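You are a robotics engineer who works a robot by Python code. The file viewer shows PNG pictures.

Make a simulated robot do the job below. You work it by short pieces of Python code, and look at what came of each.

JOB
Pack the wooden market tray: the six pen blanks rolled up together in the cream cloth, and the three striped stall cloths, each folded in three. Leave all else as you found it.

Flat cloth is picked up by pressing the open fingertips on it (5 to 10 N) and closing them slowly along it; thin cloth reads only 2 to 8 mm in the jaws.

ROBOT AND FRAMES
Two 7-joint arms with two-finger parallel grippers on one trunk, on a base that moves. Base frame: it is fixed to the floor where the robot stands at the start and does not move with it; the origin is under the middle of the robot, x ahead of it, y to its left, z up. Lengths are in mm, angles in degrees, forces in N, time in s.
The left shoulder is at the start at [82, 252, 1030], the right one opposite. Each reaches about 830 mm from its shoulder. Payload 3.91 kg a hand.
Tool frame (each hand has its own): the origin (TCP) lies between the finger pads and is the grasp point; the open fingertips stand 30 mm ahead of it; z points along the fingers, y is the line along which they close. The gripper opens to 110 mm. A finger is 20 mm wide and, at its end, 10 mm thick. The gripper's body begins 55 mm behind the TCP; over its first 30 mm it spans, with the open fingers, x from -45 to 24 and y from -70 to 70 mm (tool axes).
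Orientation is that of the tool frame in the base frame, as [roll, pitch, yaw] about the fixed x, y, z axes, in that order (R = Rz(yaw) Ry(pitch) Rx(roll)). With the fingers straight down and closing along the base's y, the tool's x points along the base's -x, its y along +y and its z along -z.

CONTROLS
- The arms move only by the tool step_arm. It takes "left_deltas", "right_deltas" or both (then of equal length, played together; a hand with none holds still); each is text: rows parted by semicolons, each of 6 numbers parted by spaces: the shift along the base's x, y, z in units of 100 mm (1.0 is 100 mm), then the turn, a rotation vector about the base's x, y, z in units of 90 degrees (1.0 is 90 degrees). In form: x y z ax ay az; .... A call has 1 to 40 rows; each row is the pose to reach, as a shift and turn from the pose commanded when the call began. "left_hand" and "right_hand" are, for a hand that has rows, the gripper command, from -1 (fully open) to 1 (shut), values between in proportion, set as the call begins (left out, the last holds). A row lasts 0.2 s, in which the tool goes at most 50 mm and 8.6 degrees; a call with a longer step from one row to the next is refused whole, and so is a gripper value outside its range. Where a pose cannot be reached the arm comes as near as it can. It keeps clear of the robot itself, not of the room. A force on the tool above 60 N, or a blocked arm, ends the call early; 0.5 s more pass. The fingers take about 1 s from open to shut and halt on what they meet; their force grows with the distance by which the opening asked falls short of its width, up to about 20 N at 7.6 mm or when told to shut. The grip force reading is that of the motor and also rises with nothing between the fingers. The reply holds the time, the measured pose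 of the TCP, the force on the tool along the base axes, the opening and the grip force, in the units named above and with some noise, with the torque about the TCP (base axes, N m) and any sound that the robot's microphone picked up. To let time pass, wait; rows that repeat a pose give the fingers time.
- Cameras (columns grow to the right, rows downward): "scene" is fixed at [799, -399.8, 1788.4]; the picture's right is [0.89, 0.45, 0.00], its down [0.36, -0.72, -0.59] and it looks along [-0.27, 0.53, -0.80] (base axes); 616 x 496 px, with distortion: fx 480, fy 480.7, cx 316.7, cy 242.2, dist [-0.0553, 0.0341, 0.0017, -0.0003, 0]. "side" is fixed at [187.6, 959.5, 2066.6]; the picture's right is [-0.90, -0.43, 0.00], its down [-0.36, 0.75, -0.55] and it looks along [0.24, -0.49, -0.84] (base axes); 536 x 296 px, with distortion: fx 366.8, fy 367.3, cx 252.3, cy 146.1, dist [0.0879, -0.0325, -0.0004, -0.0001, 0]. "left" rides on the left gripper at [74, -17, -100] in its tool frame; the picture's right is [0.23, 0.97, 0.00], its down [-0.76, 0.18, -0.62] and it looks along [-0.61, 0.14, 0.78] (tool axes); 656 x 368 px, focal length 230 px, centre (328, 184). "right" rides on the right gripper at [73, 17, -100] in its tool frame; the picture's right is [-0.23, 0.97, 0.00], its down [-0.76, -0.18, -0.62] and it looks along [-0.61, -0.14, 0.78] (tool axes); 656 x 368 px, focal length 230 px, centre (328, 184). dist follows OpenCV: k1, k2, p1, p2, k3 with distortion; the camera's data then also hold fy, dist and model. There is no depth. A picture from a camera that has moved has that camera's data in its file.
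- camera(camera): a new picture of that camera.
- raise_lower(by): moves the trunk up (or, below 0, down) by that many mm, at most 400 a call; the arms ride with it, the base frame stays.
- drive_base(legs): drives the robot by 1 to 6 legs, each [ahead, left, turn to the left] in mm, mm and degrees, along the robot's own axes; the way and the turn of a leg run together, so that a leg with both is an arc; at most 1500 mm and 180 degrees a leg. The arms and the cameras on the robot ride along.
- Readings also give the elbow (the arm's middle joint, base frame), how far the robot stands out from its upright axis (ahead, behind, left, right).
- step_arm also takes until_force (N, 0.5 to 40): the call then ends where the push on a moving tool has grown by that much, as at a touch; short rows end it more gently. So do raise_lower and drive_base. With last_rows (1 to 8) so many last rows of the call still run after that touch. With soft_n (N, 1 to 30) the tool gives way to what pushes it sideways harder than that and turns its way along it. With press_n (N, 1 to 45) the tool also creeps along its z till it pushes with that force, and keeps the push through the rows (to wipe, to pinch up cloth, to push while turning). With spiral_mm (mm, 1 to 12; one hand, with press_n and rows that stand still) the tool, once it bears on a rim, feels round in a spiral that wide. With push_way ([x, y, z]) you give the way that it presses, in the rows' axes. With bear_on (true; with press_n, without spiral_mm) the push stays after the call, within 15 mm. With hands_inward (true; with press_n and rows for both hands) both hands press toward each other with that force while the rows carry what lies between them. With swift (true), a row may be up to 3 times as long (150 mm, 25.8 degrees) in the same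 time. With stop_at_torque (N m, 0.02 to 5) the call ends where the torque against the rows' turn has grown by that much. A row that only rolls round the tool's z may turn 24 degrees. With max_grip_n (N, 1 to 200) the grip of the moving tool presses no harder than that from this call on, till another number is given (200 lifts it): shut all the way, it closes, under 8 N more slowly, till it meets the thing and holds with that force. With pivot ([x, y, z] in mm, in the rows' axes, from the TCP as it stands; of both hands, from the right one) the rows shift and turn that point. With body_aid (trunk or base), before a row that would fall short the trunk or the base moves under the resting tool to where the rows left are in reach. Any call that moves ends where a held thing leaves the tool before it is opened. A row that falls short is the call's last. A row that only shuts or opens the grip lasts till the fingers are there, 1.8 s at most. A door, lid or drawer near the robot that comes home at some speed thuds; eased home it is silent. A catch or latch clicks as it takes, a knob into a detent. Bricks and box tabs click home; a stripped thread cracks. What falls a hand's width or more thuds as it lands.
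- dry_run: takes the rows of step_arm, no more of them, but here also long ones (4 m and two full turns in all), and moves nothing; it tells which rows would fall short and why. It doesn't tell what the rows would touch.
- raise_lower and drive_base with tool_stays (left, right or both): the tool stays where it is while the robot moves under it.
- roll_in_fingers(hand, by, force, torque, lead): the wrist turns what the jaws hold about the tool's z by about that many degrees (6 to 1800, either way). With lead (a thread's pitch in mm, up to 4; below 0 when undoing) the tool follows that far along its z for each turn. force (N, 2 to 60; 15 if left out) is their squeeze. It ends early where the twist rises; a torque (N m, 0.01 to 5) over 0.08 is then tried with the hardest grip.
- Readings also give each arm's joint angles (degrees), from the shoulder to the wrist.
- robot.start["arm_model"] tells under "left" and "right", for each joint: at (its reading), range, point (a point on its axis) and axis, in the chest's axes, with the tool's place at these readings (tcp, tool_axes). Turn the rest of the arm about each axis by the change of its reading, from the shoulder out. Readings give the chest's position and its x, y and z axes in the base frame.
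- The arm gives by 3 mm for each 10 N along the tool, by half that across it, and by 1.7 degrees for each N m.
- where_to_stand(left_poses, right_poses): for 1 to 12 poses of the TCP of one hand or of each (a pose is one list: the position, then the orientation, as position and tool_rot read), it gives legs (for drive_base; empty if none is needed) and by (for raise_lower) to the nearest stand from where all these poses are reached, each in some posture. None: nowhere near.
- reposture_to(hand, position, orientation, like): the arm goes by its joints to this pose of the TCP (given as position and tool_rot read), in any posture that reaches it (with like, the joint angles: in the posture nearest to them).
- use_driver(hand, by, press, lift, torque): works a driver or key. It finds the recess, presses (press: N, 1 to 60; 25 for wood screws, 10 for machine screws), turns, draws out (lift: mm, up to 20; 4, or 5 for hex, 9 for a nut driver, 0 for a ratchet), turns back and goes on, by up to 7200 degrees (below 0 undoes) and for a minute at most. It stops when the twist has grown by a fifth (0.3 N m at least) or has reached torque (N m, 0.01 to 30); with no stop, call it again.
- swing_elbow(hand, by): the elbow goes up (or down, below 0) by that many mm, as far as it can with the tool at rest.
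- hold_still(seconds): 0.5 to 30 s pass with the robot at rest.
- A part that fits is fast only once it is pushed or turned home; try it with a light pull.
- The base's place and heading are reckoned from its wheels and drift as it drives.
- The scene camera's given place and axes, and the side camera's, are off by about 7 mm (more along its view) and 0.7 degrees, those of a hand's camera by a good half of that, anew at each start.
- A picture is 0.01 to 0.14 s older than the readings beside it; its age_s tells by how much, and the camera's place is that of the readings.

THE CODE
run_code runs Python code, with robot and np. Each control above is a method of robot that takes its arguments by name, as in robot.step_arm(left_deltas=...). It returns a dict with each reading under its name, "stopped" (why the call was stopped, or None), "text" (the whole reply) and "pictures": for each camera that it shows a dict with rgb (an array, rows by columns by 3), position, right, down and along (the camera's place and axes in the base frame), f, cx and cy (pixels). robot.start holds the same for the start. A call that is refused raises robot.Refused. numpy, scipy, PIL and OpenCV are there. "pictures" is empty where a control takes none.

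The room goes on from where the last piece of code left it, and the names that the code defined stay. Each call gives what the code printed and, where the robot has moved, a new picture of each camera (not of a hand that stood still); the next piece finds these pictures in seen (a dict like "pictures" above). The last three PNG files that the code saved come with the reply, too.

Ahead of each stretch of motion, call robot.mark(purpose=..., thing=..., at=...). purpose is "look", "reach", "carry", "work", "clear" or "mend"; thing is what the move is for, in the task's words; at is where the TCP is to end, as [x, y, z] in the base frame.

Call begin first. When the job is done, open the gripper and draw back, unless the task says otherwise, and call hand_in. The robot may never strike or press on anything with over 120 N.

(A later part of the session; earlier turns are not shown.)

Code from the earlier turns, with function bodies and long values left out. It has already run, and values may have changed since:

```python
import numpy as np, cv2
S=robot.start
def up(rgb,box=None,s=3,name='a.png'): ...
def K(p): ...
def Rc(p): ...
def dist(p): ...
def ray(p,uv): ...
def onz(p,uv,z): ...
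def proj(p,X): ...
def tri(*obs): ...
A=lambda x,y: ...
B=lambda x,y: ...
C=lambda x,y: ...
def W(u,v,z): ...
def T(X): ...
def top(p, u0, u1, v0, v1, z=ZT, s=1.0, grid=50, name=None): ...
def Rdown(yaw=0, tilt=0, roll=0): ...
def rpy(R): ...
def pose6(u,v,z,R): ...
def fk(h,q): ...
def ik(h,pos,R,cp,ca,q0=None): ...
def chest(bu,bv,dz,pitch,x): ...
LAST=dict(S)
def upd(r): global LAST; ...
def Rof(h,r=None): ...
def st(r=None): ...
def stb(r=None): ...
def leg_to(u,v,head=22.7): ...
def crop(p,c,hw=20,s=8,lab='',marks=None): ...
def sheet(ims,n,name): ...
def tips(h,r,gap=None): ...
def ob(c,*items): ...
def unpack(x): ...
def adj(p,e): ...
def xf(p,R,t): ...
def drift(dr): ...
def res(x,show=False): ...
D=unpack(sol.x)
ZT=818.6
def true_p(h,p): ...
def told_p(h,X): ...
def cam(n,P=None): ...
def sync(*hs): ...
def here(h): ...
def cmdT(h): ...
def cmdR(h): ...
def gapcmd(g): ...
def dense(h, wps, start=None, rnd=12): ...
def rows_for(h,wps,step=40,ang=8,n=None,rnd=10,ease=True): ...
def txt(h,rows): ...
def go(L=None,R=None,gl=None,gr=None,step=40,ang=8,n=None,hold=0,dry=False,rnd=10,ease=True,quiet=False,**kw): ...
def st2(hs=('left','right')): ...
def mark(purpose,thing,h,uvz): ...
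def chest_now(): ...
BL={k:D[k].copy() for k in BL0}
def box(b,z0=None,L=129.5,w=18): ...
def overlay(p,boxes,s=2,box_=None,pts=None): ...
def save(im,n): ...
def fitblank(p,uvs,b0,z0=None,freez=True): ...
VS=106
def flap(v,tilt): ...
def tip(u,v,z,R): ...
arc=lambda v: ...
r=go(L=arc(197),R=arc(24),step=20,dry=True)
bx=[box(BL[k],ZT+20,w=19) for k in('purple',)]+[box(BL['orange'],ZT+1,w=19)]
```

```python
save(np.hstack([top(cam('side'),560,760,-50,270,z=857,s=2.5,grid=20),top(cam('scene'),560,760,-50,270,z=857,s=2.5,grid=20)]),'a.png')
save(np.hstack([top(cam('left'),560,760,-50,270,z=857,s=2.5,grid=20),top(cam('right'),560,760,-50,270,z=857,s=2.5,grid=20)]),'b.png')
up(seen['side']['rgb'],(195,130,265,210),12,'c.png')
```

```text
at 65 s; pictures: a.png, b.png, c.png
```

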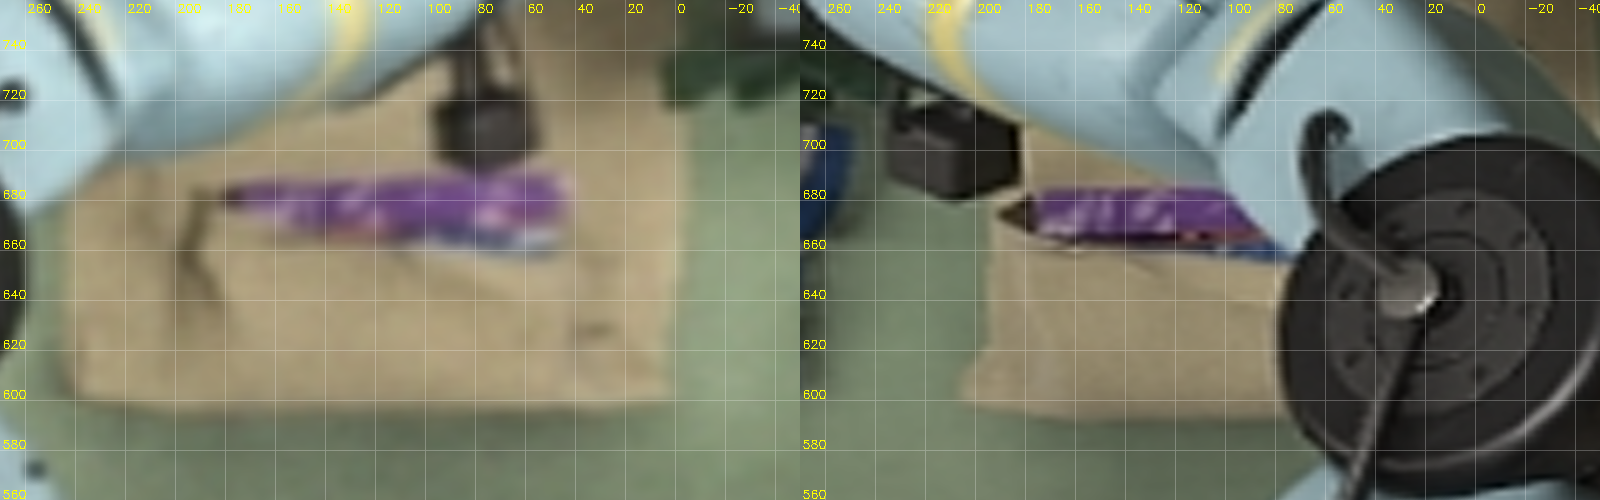

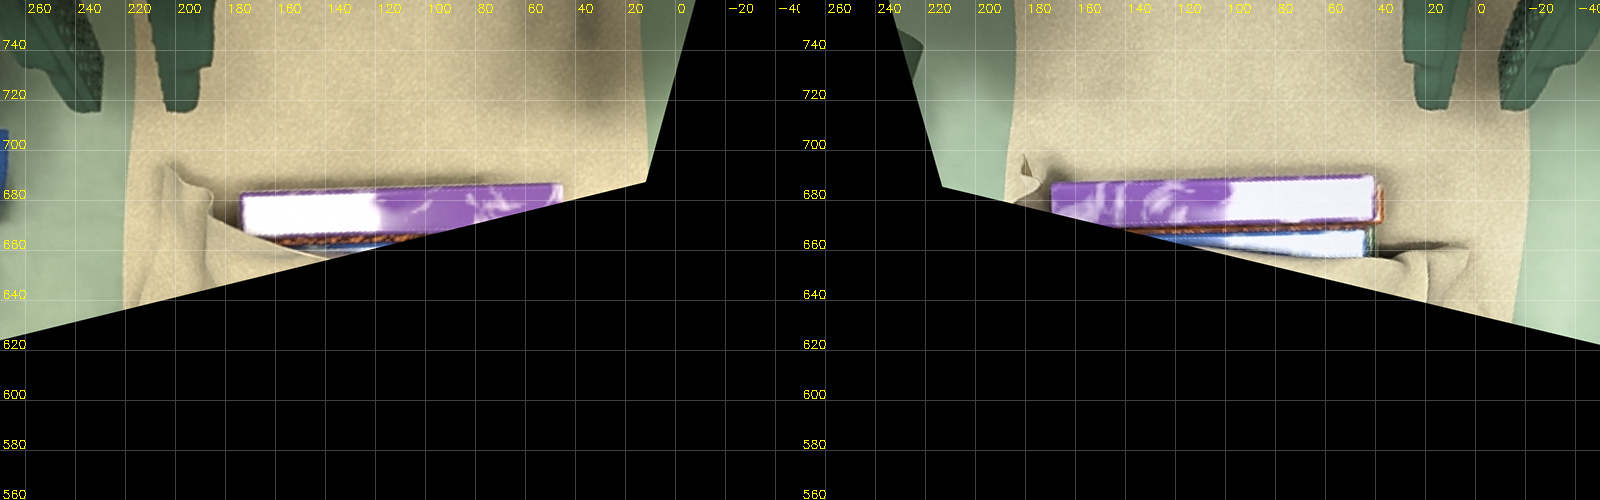

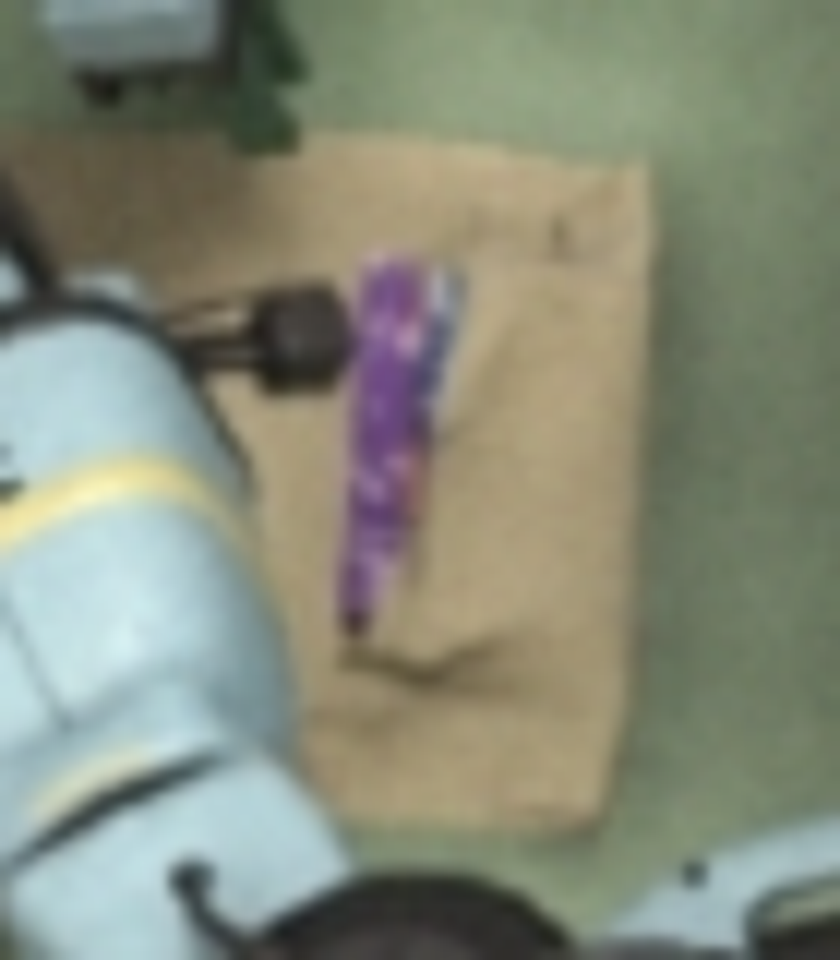

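```python
import time
a0=top(cam('right'),640,720,0,220,z=857,s=4,grid=10)
time.sleep(2.5)
r=robot.camera(camera='right');print(r.keys(),r.get('time_s'))
a1=top(cam('right',r['pictures']),640,720,0,220,z=857,s=4,grid=10)
save(np.vstack([a0,a1]),'a.png')
up(r['pictures']['right']['rgb'],(260,0,640,130),4,'b.png');up(seen['left']['rgb'],(20,0,400,130),4,'c.png')
```

```text
dict_keys(['stopped', 'text', 'taken', 'pictures']) None
at 66 s; pictures: a.png, b.png, c.png
```

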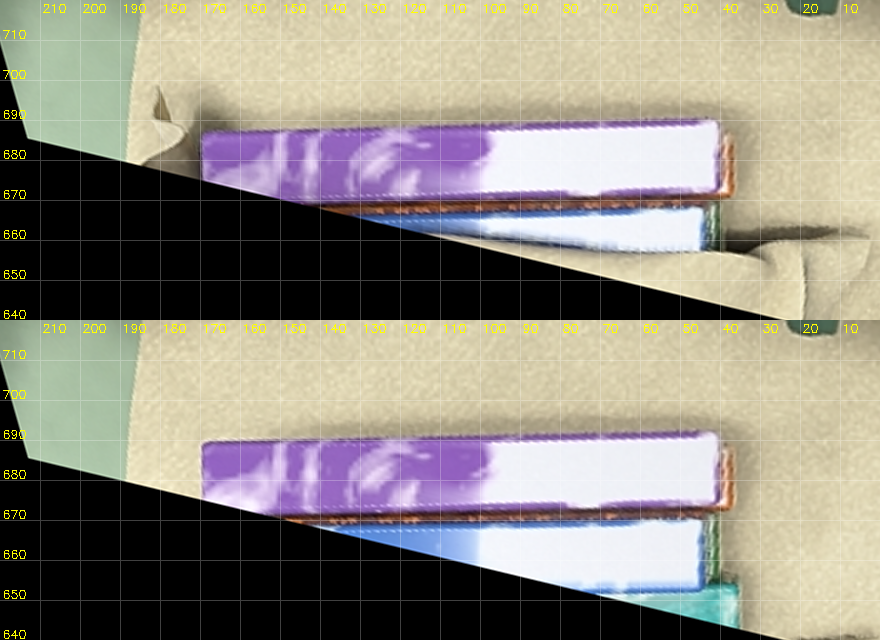

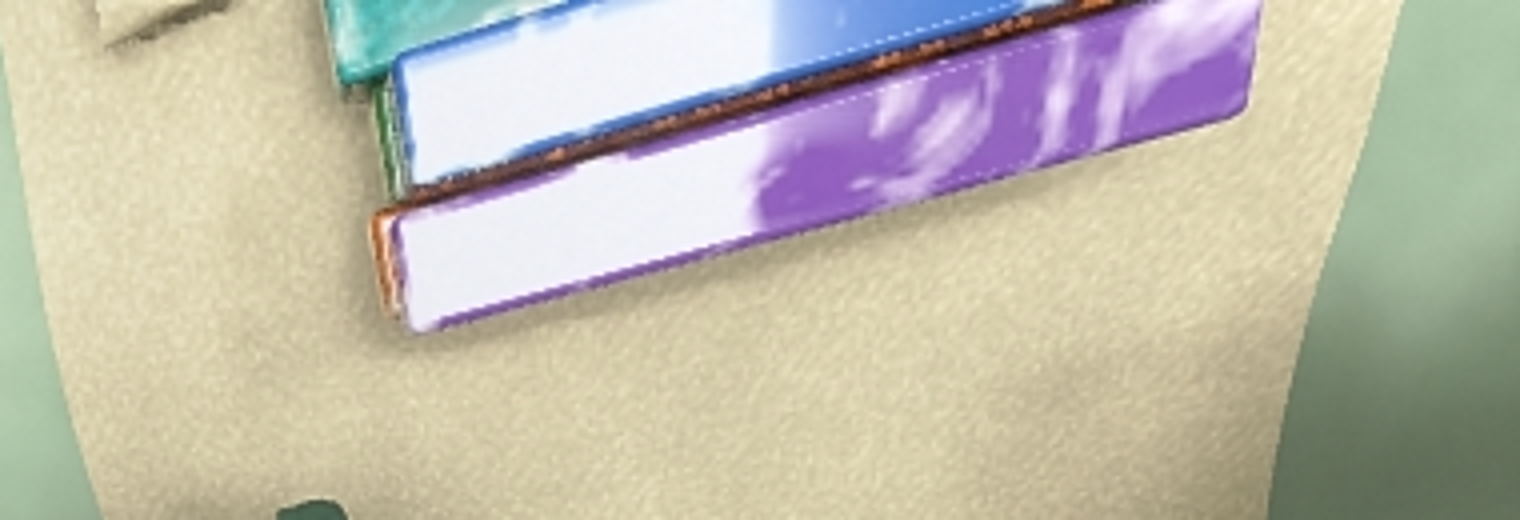

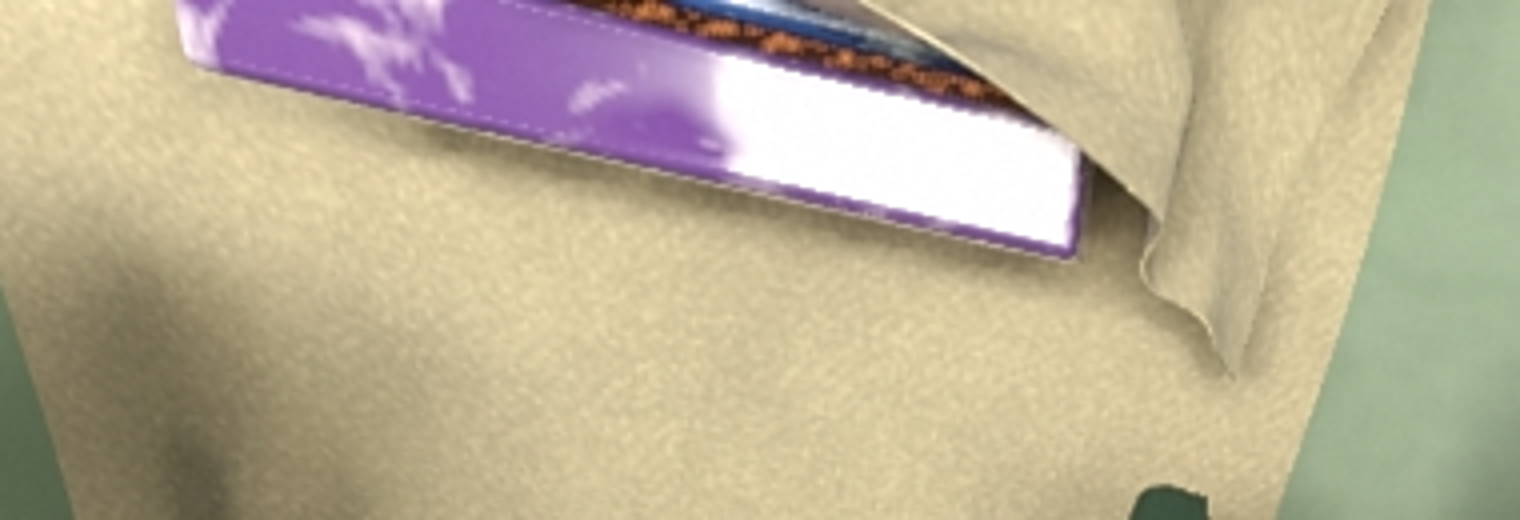

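```python
def snap(*names):
    P={}
    for n in names or('scene','side','left','right'): P.update(robot.camera(camera=n)['pictures'])
    return P
P=snap()
save(np.hstack([top(cam('side',P),520,760,-50,270,z=840,s=2.5,grid=20),top(cam('scene',P),520,760,-50,270,z=840,s=2.5,grid=20)]),'a.png')
save(np.vstack([P['left']['rgb'],P['right']['rgb']]),'b.png')
up(P['side']['rgb'],(195,130,275,210),12,'c.png')
```

```text
at 66 s; pictures: a.png, b.png, c.png
```

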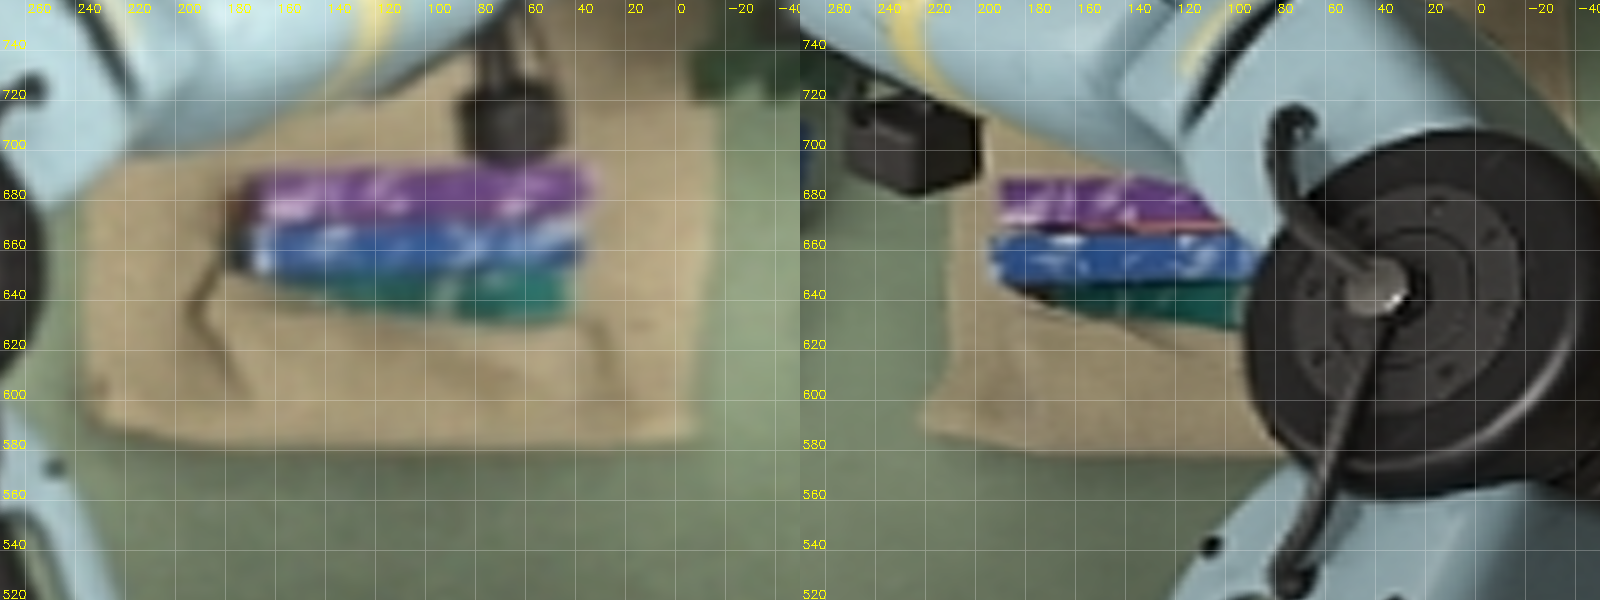

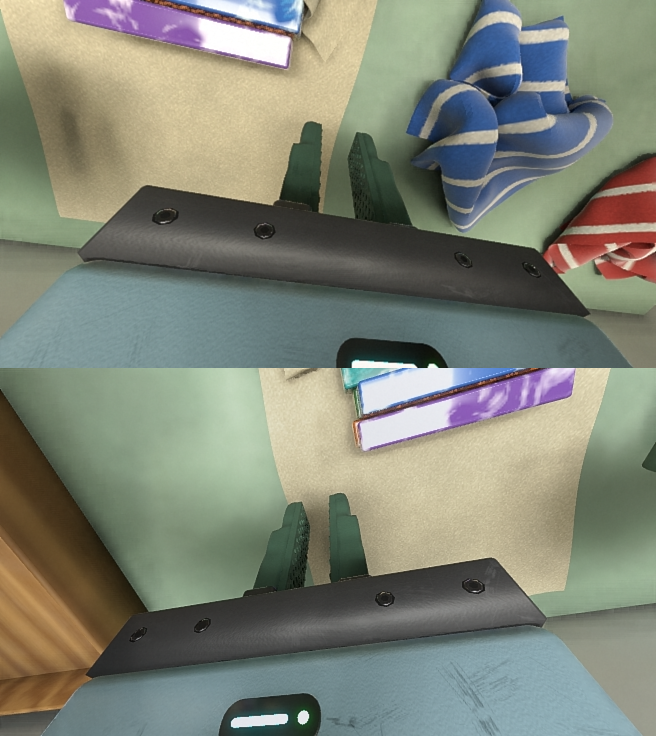

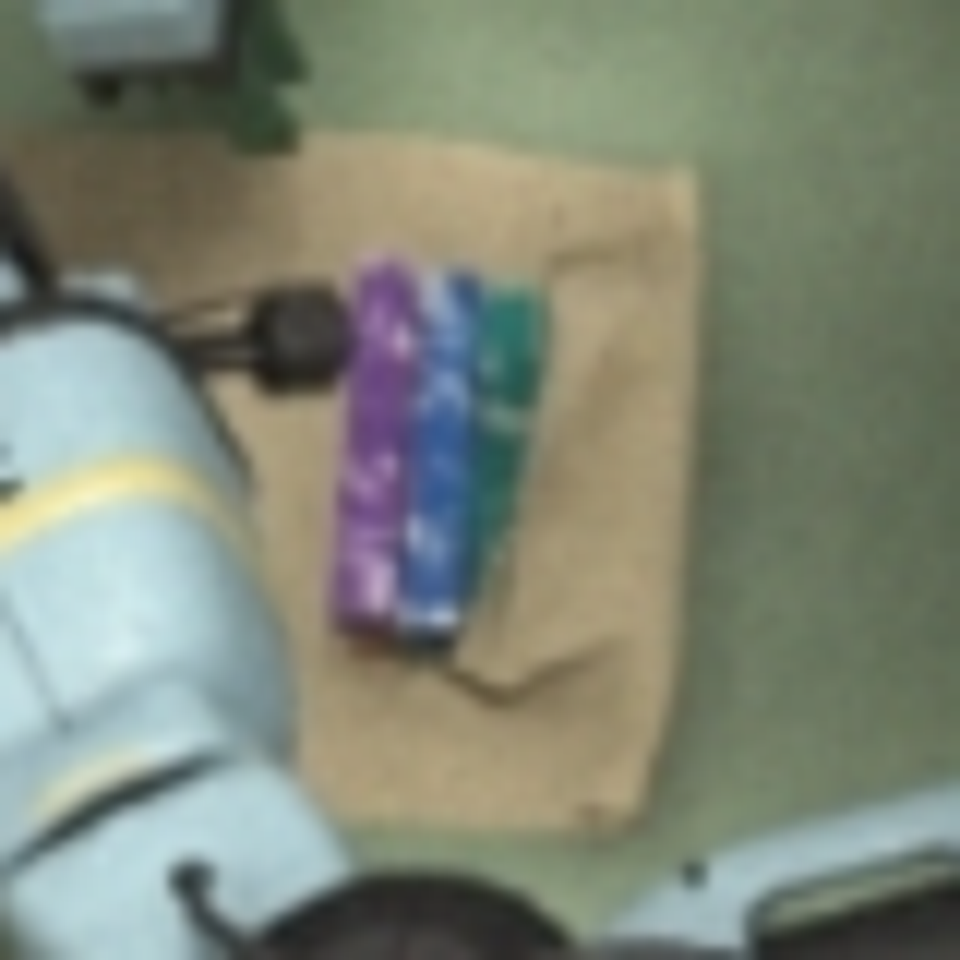

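```python
r=upd(robot.hold_still(seconds=3))
P=snap()
save(np.hstack([top(cam('side',P),480,760,-50,270,z=825,s=2.5,grid=20),top(cam('scene',P),480,760,-50,270,z=825,s=2.5,grid=20)]),'a.png')
save(np.vstack([P['left']['rgb'],P['right']['rgb']]),'b.png')
up(P['side']['rgb'],(205,130,285,210),12,'c.png')
```

```text
at 69 s; pictures: scene, side, a.png, b.png, c.png
```

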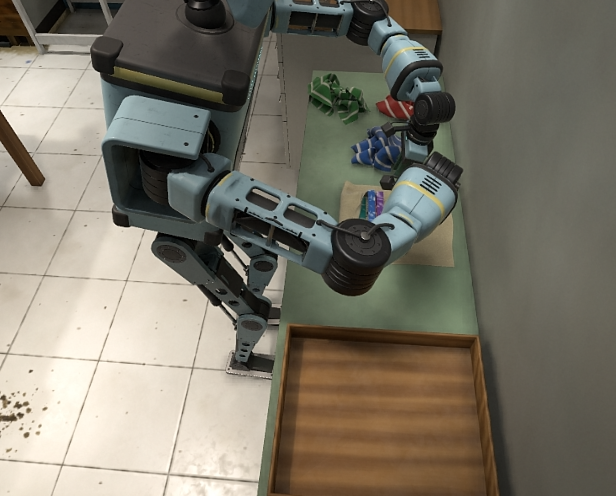

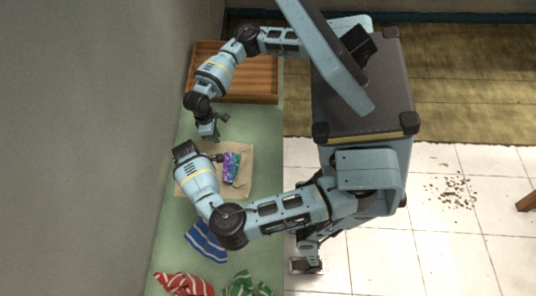

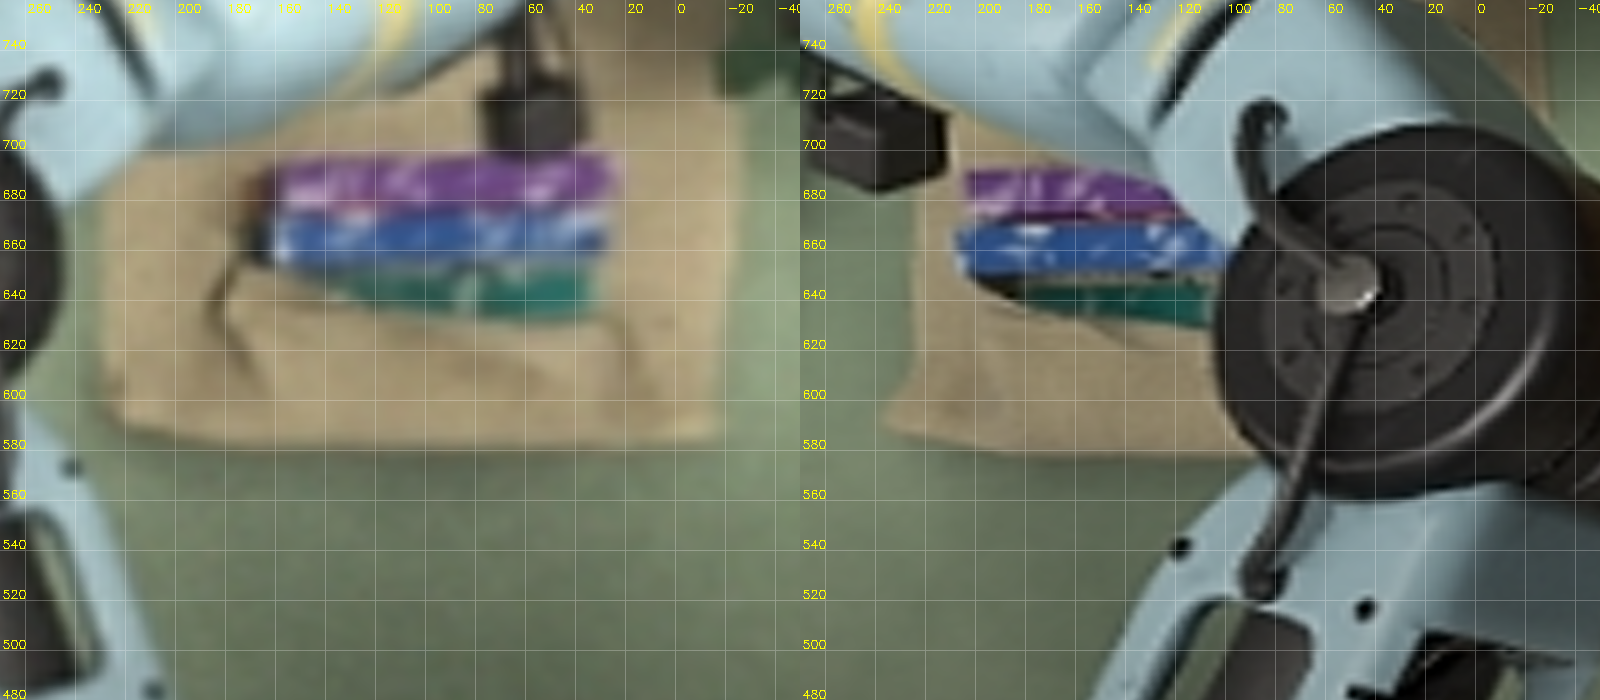

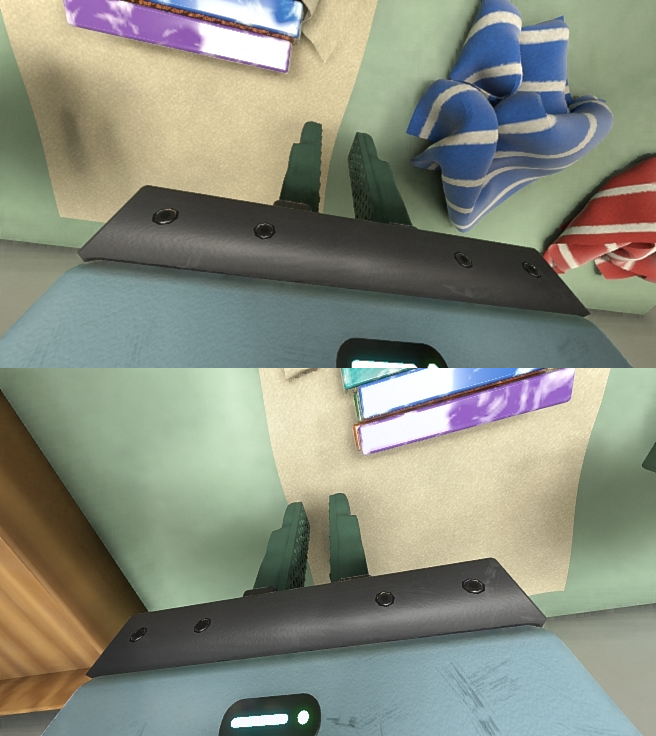

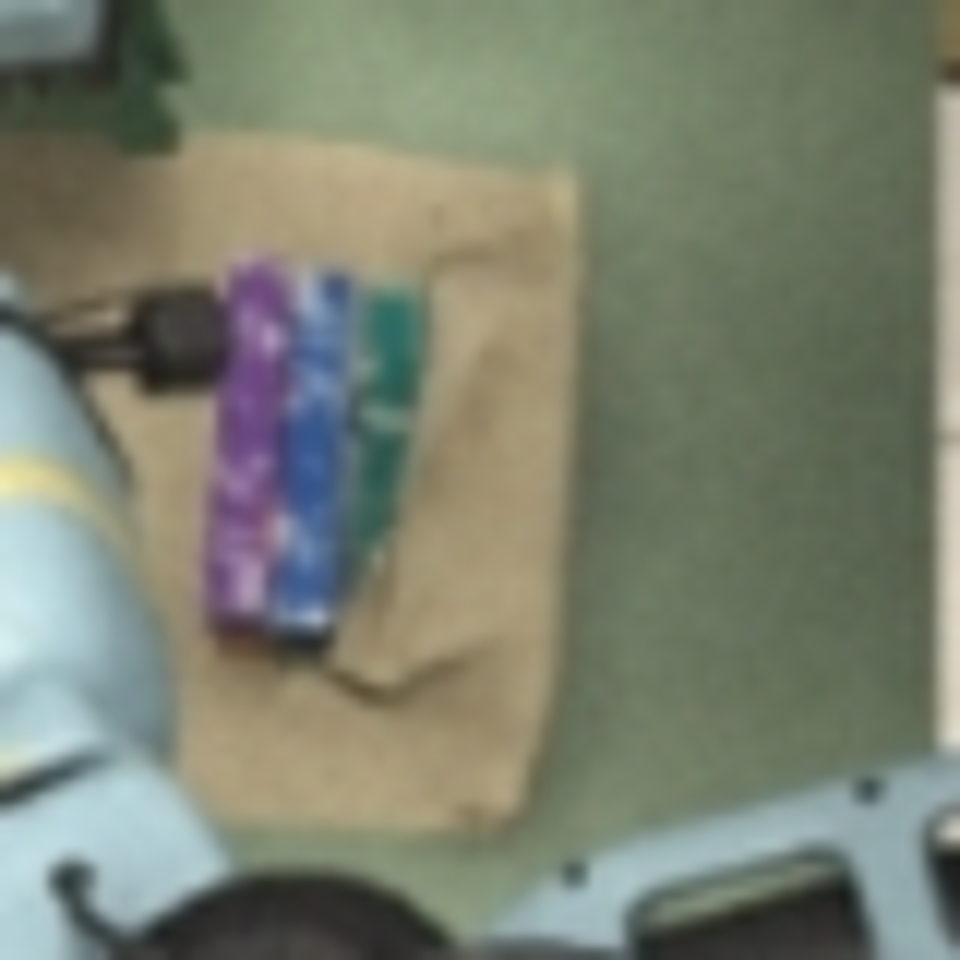

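```python
LOG=[]
def fakecam(h,uvz,R):
    p=S['pictures'][h];R0=Rof(h,S);p0=np.array(S[h+'_position']);q=adj(p,D[h])
    Rr=R@R0.T;return xf(q,Rr,W(*uvz)-Rr@p0)
c58=fakecam('right',(562,26.3,919.2),Rdown(0,-20))
for uv in[(516,149),(518,170),(523,191)]: print(T(onz(c58,uv,857.5)).round(0))
cs=cam('side',P);cc=cam('scene',P)
print('edge high pt',T(tri((cs,(205+332/12,130+662/12)),(cc,proj(cc,W(648,207,825))[0]))[0]).round(0))
print('left corner',T(onz(cam('left',P),(327,63),822)).round(0))
save(np.hstack([top(cam('left',P),620,720,-20,240,z=857,s=3,grid=10),top(cam('right',P),620,720,-20,240,z=857,s=3,grid=10)]),'a.png')
up(P['scene']['rgb'],(330,170,410,230),14,'b.png')
```

```text
[590. 165. 858.]
[607. 167. 858.]
[625. 171. 858.]
edge high pt [648. 186. 848.]
left corner [674. 200. 822.]
at 69 s; pictures: a.png, b.png
```

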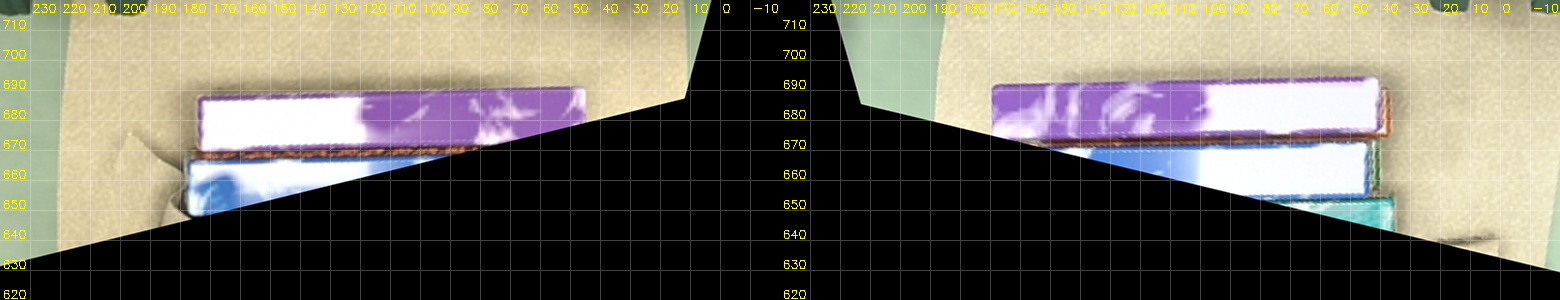

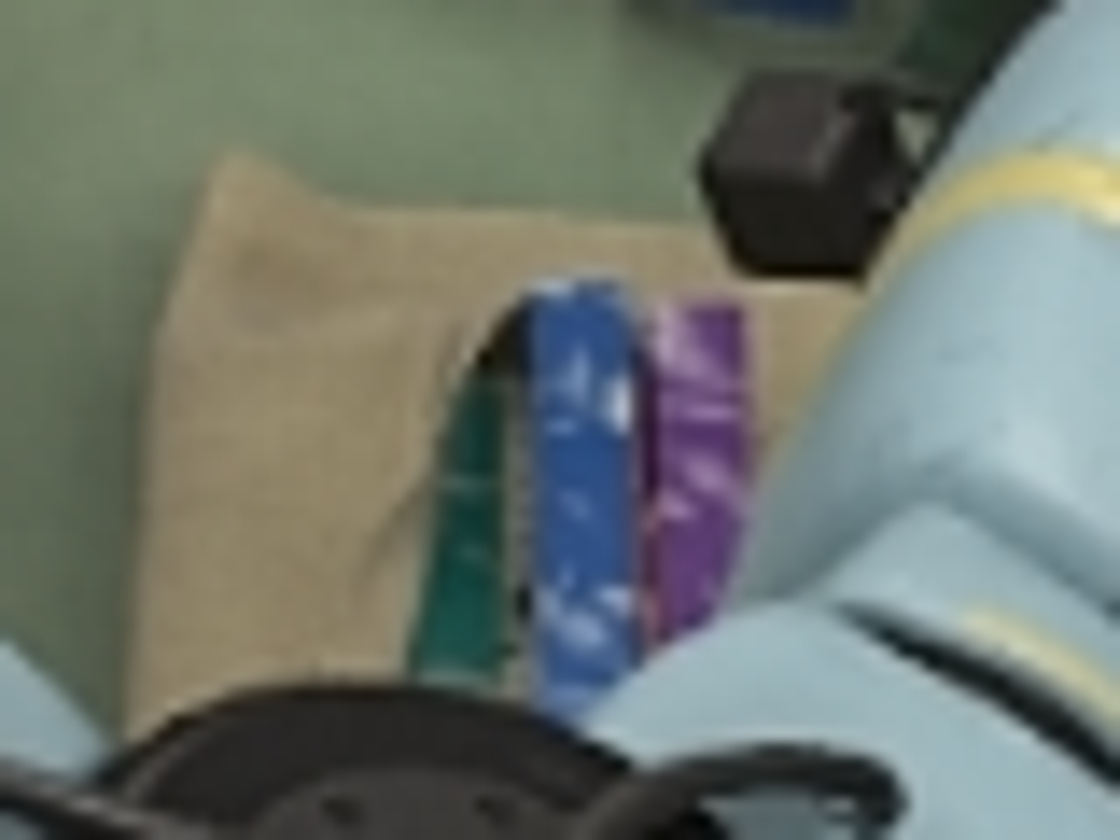

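```python
mark('mend','cream cloth','right',(622,VS,893))
R0_=Rdown(0)
go(R=[tip(640,60,900,R0_),tip(565,VS,885,R0_),tip(556,VS,850,R0_),tip(558,VS,828,R0_)],L=[tip(800,255,915,Rdown(0,10))],gr=84)
go(R=[tip(575,VS,830,R0_),tip(596,VS,843,R0_),tip(614,VS,861,R0_),tip(624,VS,864,R0_)],step=12,rnd=4)
```

```text
t 70.9 stopped None ["left joints allow a turn about the tool's z of: [240.0, -110.0]", "right joints allow a turn about the tool's z of: [100.0, -290.0]"]
  left [795.1 255.1 943.5] F [-0.3  0.   0.1] gap 19.7 gf 0.1 q [100  30 -98  93  75 -74  66]
  right [558. 106. 856.] F [-0.2 -0.  -0.1] gap 84.0 gf 0.0 q [  86   15 -106  115   64  -80  105]
t 72.9 stopped None ["right joints allow a turn about the tool's z of: [100.0, -270.0]"]
  right [623.9 106.1 892.5] F [-0.2 -0.  -0.2] gap 84.0 gf 0.0 q [  91   16 -101  107   72  -80   94]
at 73 s; pictures: scene, right, left, side
```

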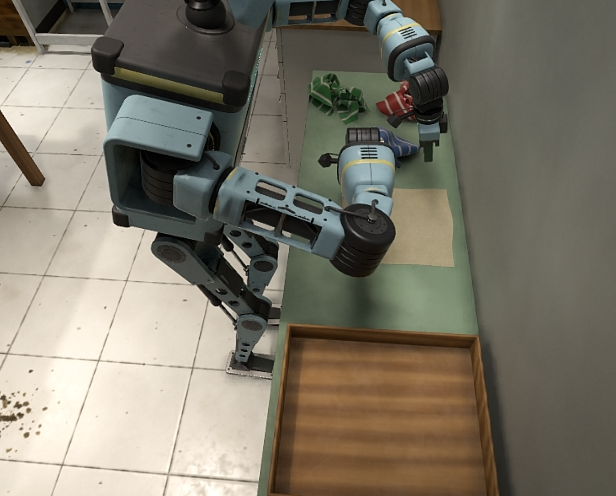

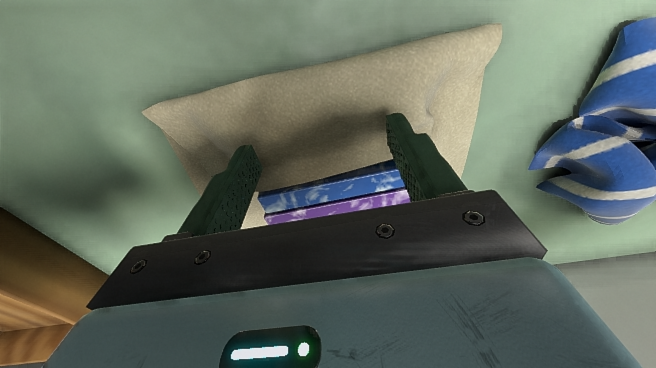

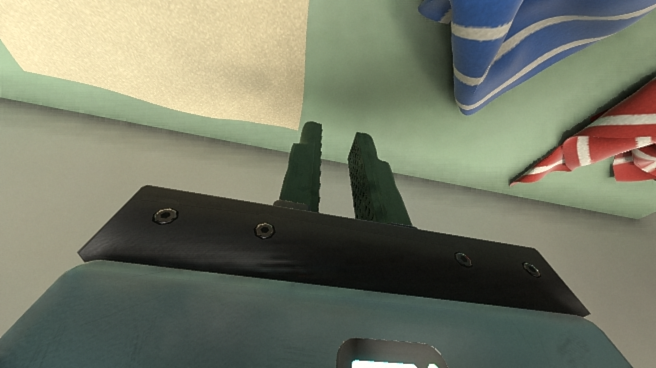

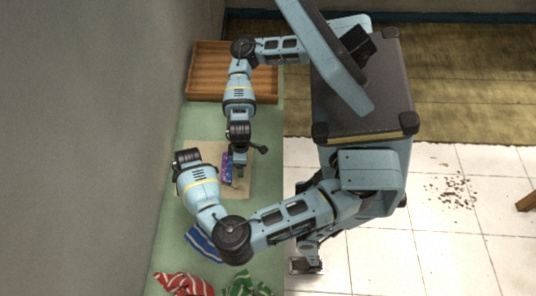

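```python
P=dict(seen);LOG.append((dict(LAST),P))
up(P['right']['rgb'],(120,0,540,240),3.5,'a.png')
save(np.hstack([top(cam('side',P),540,740,-50,270,z=840,s=2.5,grid=20),top(cam('right',P),540,740,-50,270,z=850,s=2.5,grid=20)]),'b.png')
```

```text
at 73 s; pictures: a.png, b.png
```

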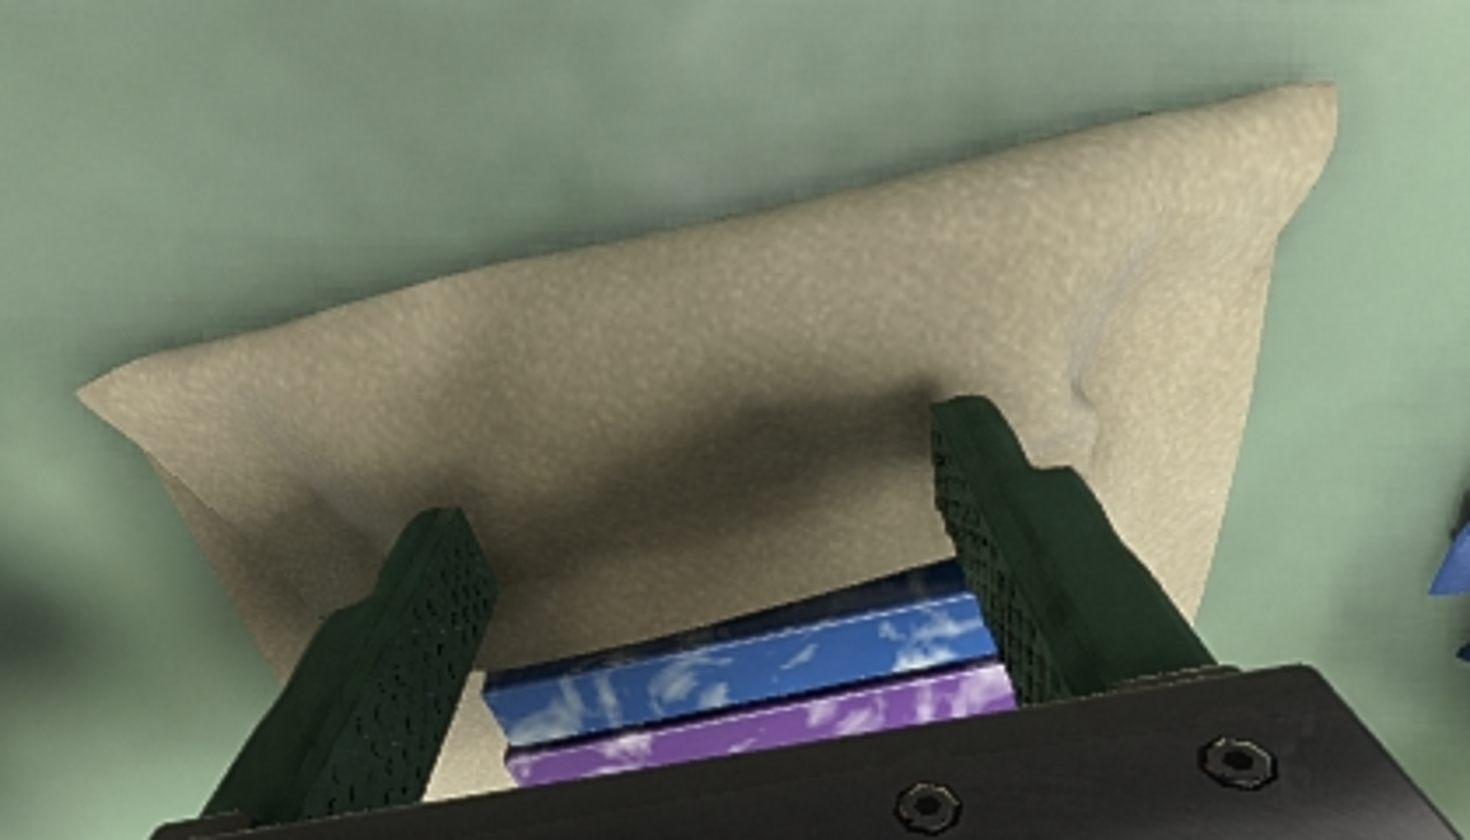

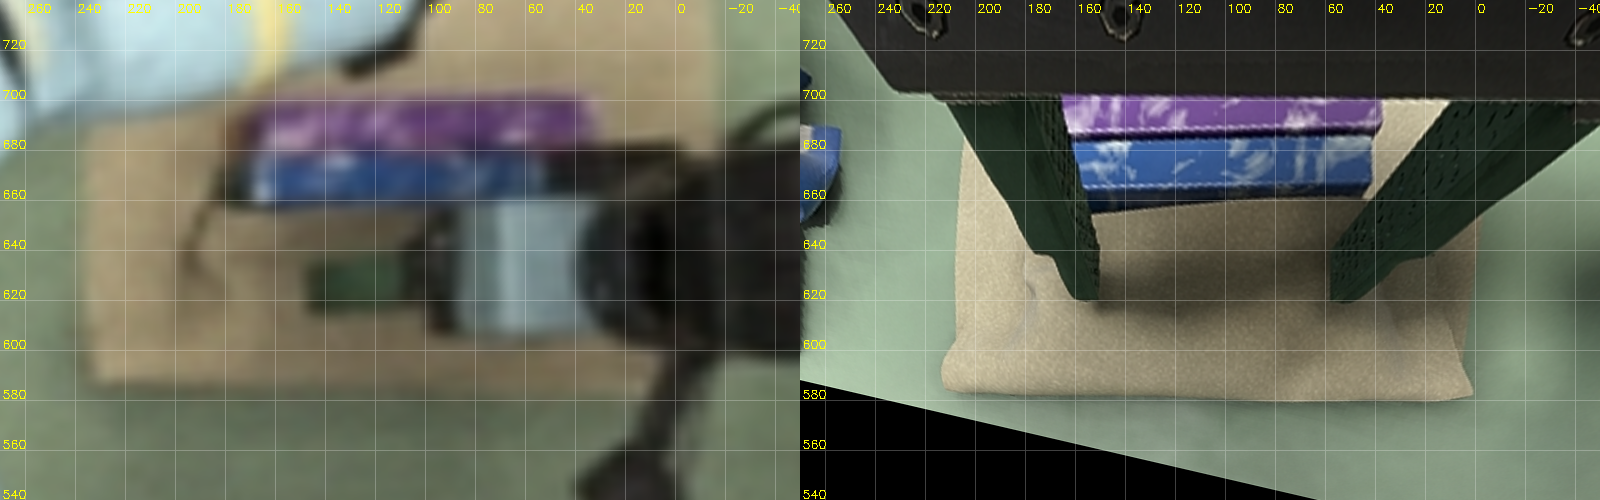

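```python
mark('mend','cream cloth','right',(646,VS,870))
go(R=[tip(640,VS,868,R0_),tip(646,VS,860,R0_),tip(646,VS,847,R0_)],gr=36,step=12,rnd=3)
go(R=[tip(646,VS,832,R0_)],step=3,ease=False,until_force=2)
```

```text
t 74.7 stopped None ["right joints allow a turn about the tool's z of: [110.0, -260.0]"]
  right [645.9 105.8 875.1] F [ 0.  -0.2  0.2] gap 35.9 gf 0.1 q [  89   15 -101  102   72  -78   90]
t 76.2 stopped stopped in row 3 (right hand): the force on the tool changed by as much as was asked; the commanded pose now lies on the row's line, as far along as the tool got ["right joints allow a turn about the tool's z of: [110.0, -260.0]", "stopped in row 3 (right hand): the force on the tool changed by as much as was asked; the commanded pose now lies on the row's line, as far along as the tool got"]
  right [646.1 105.7 872.2] F [-0.2 -0.2  0.5] gap 35.9 gf 0.0 q [  89   15 -101  102   71  -78   90]
at 76 s; pictures: scene, right, side
```

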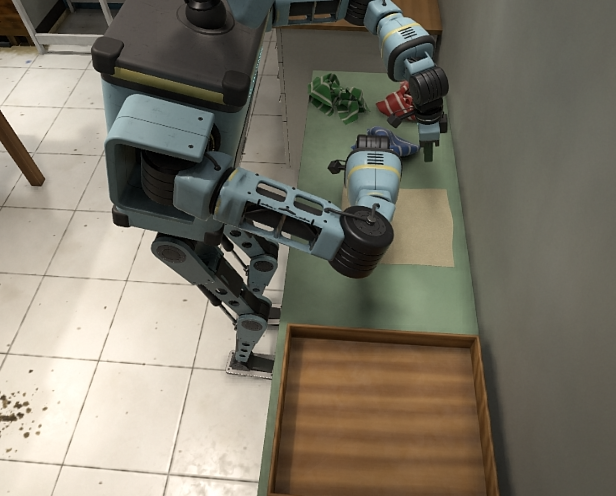

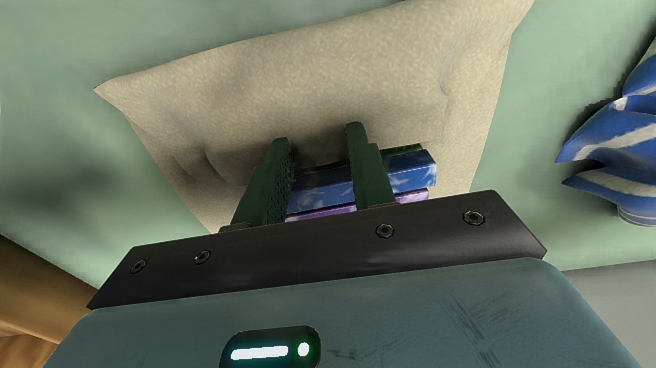

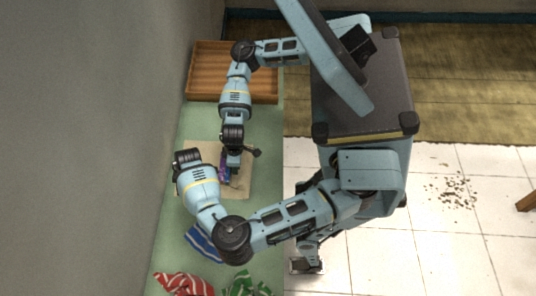

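```python
go(R=[],n=2,press_n=5.5,quiet=True)
go(R=[],n=6,gr=0,press_n=5.5,max_grip_n=20)
go(R=[tip(645,VS,872,R0_)],step=15)
```

```text
t 83.0 stopped None ["right joints allow a turn about the tool's z of: [110.0, -260.0]"]
  right [646.6 106.1 871.8] F [-0.6 -0.7  5.1] gap 8.4 gf 5.2 q [  89   15 -101  101   71  -78   89]
t 84.3 stopped None ["right joints allow a turn about the tool's z of: [100.0, -260.0]"]
  right [644.9 105.7 899.6] F [ 0.1 -0.   0.1] gap 8.4 gf 5.0 q [ 91  16 -99 104  73 -81  90]
at 84 s; pictures: scene, right, side
```

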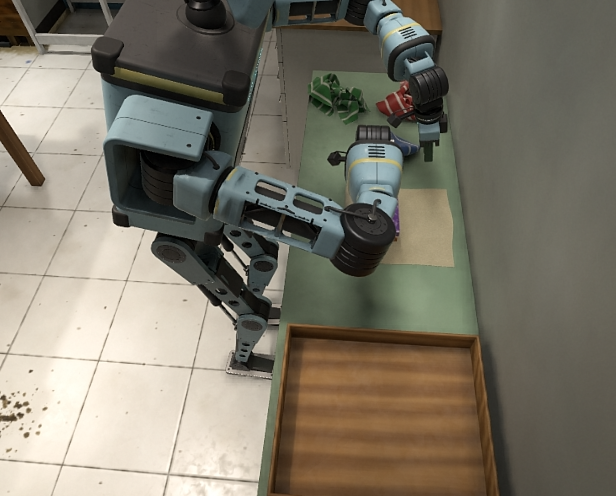

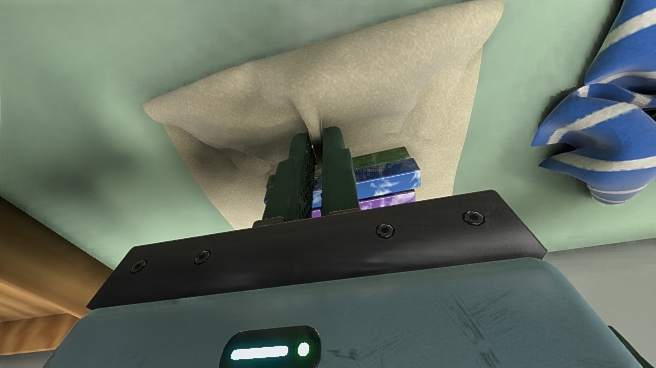

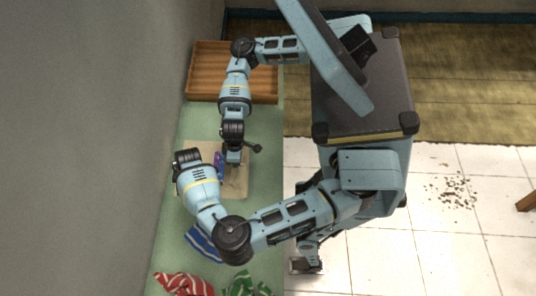

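```python
P=snap();LOG.append((dict(LAST),P))
up(P['right']['rgb'],(120,0,540,240),3.5,'a.png')
save(np.hstack([top(cam('side',P),560,780,-50,270,z=857,s=2.5,grid=20),top(cam('right',P),560,780,-50,270,z=857,s=2.5,grid=20)]),'b.png')
up(P['side']['rgb'],(190,130,270,210),12,'c.png')
```

```text
at 84 s; pictures: a.png, b.png, c.png
```

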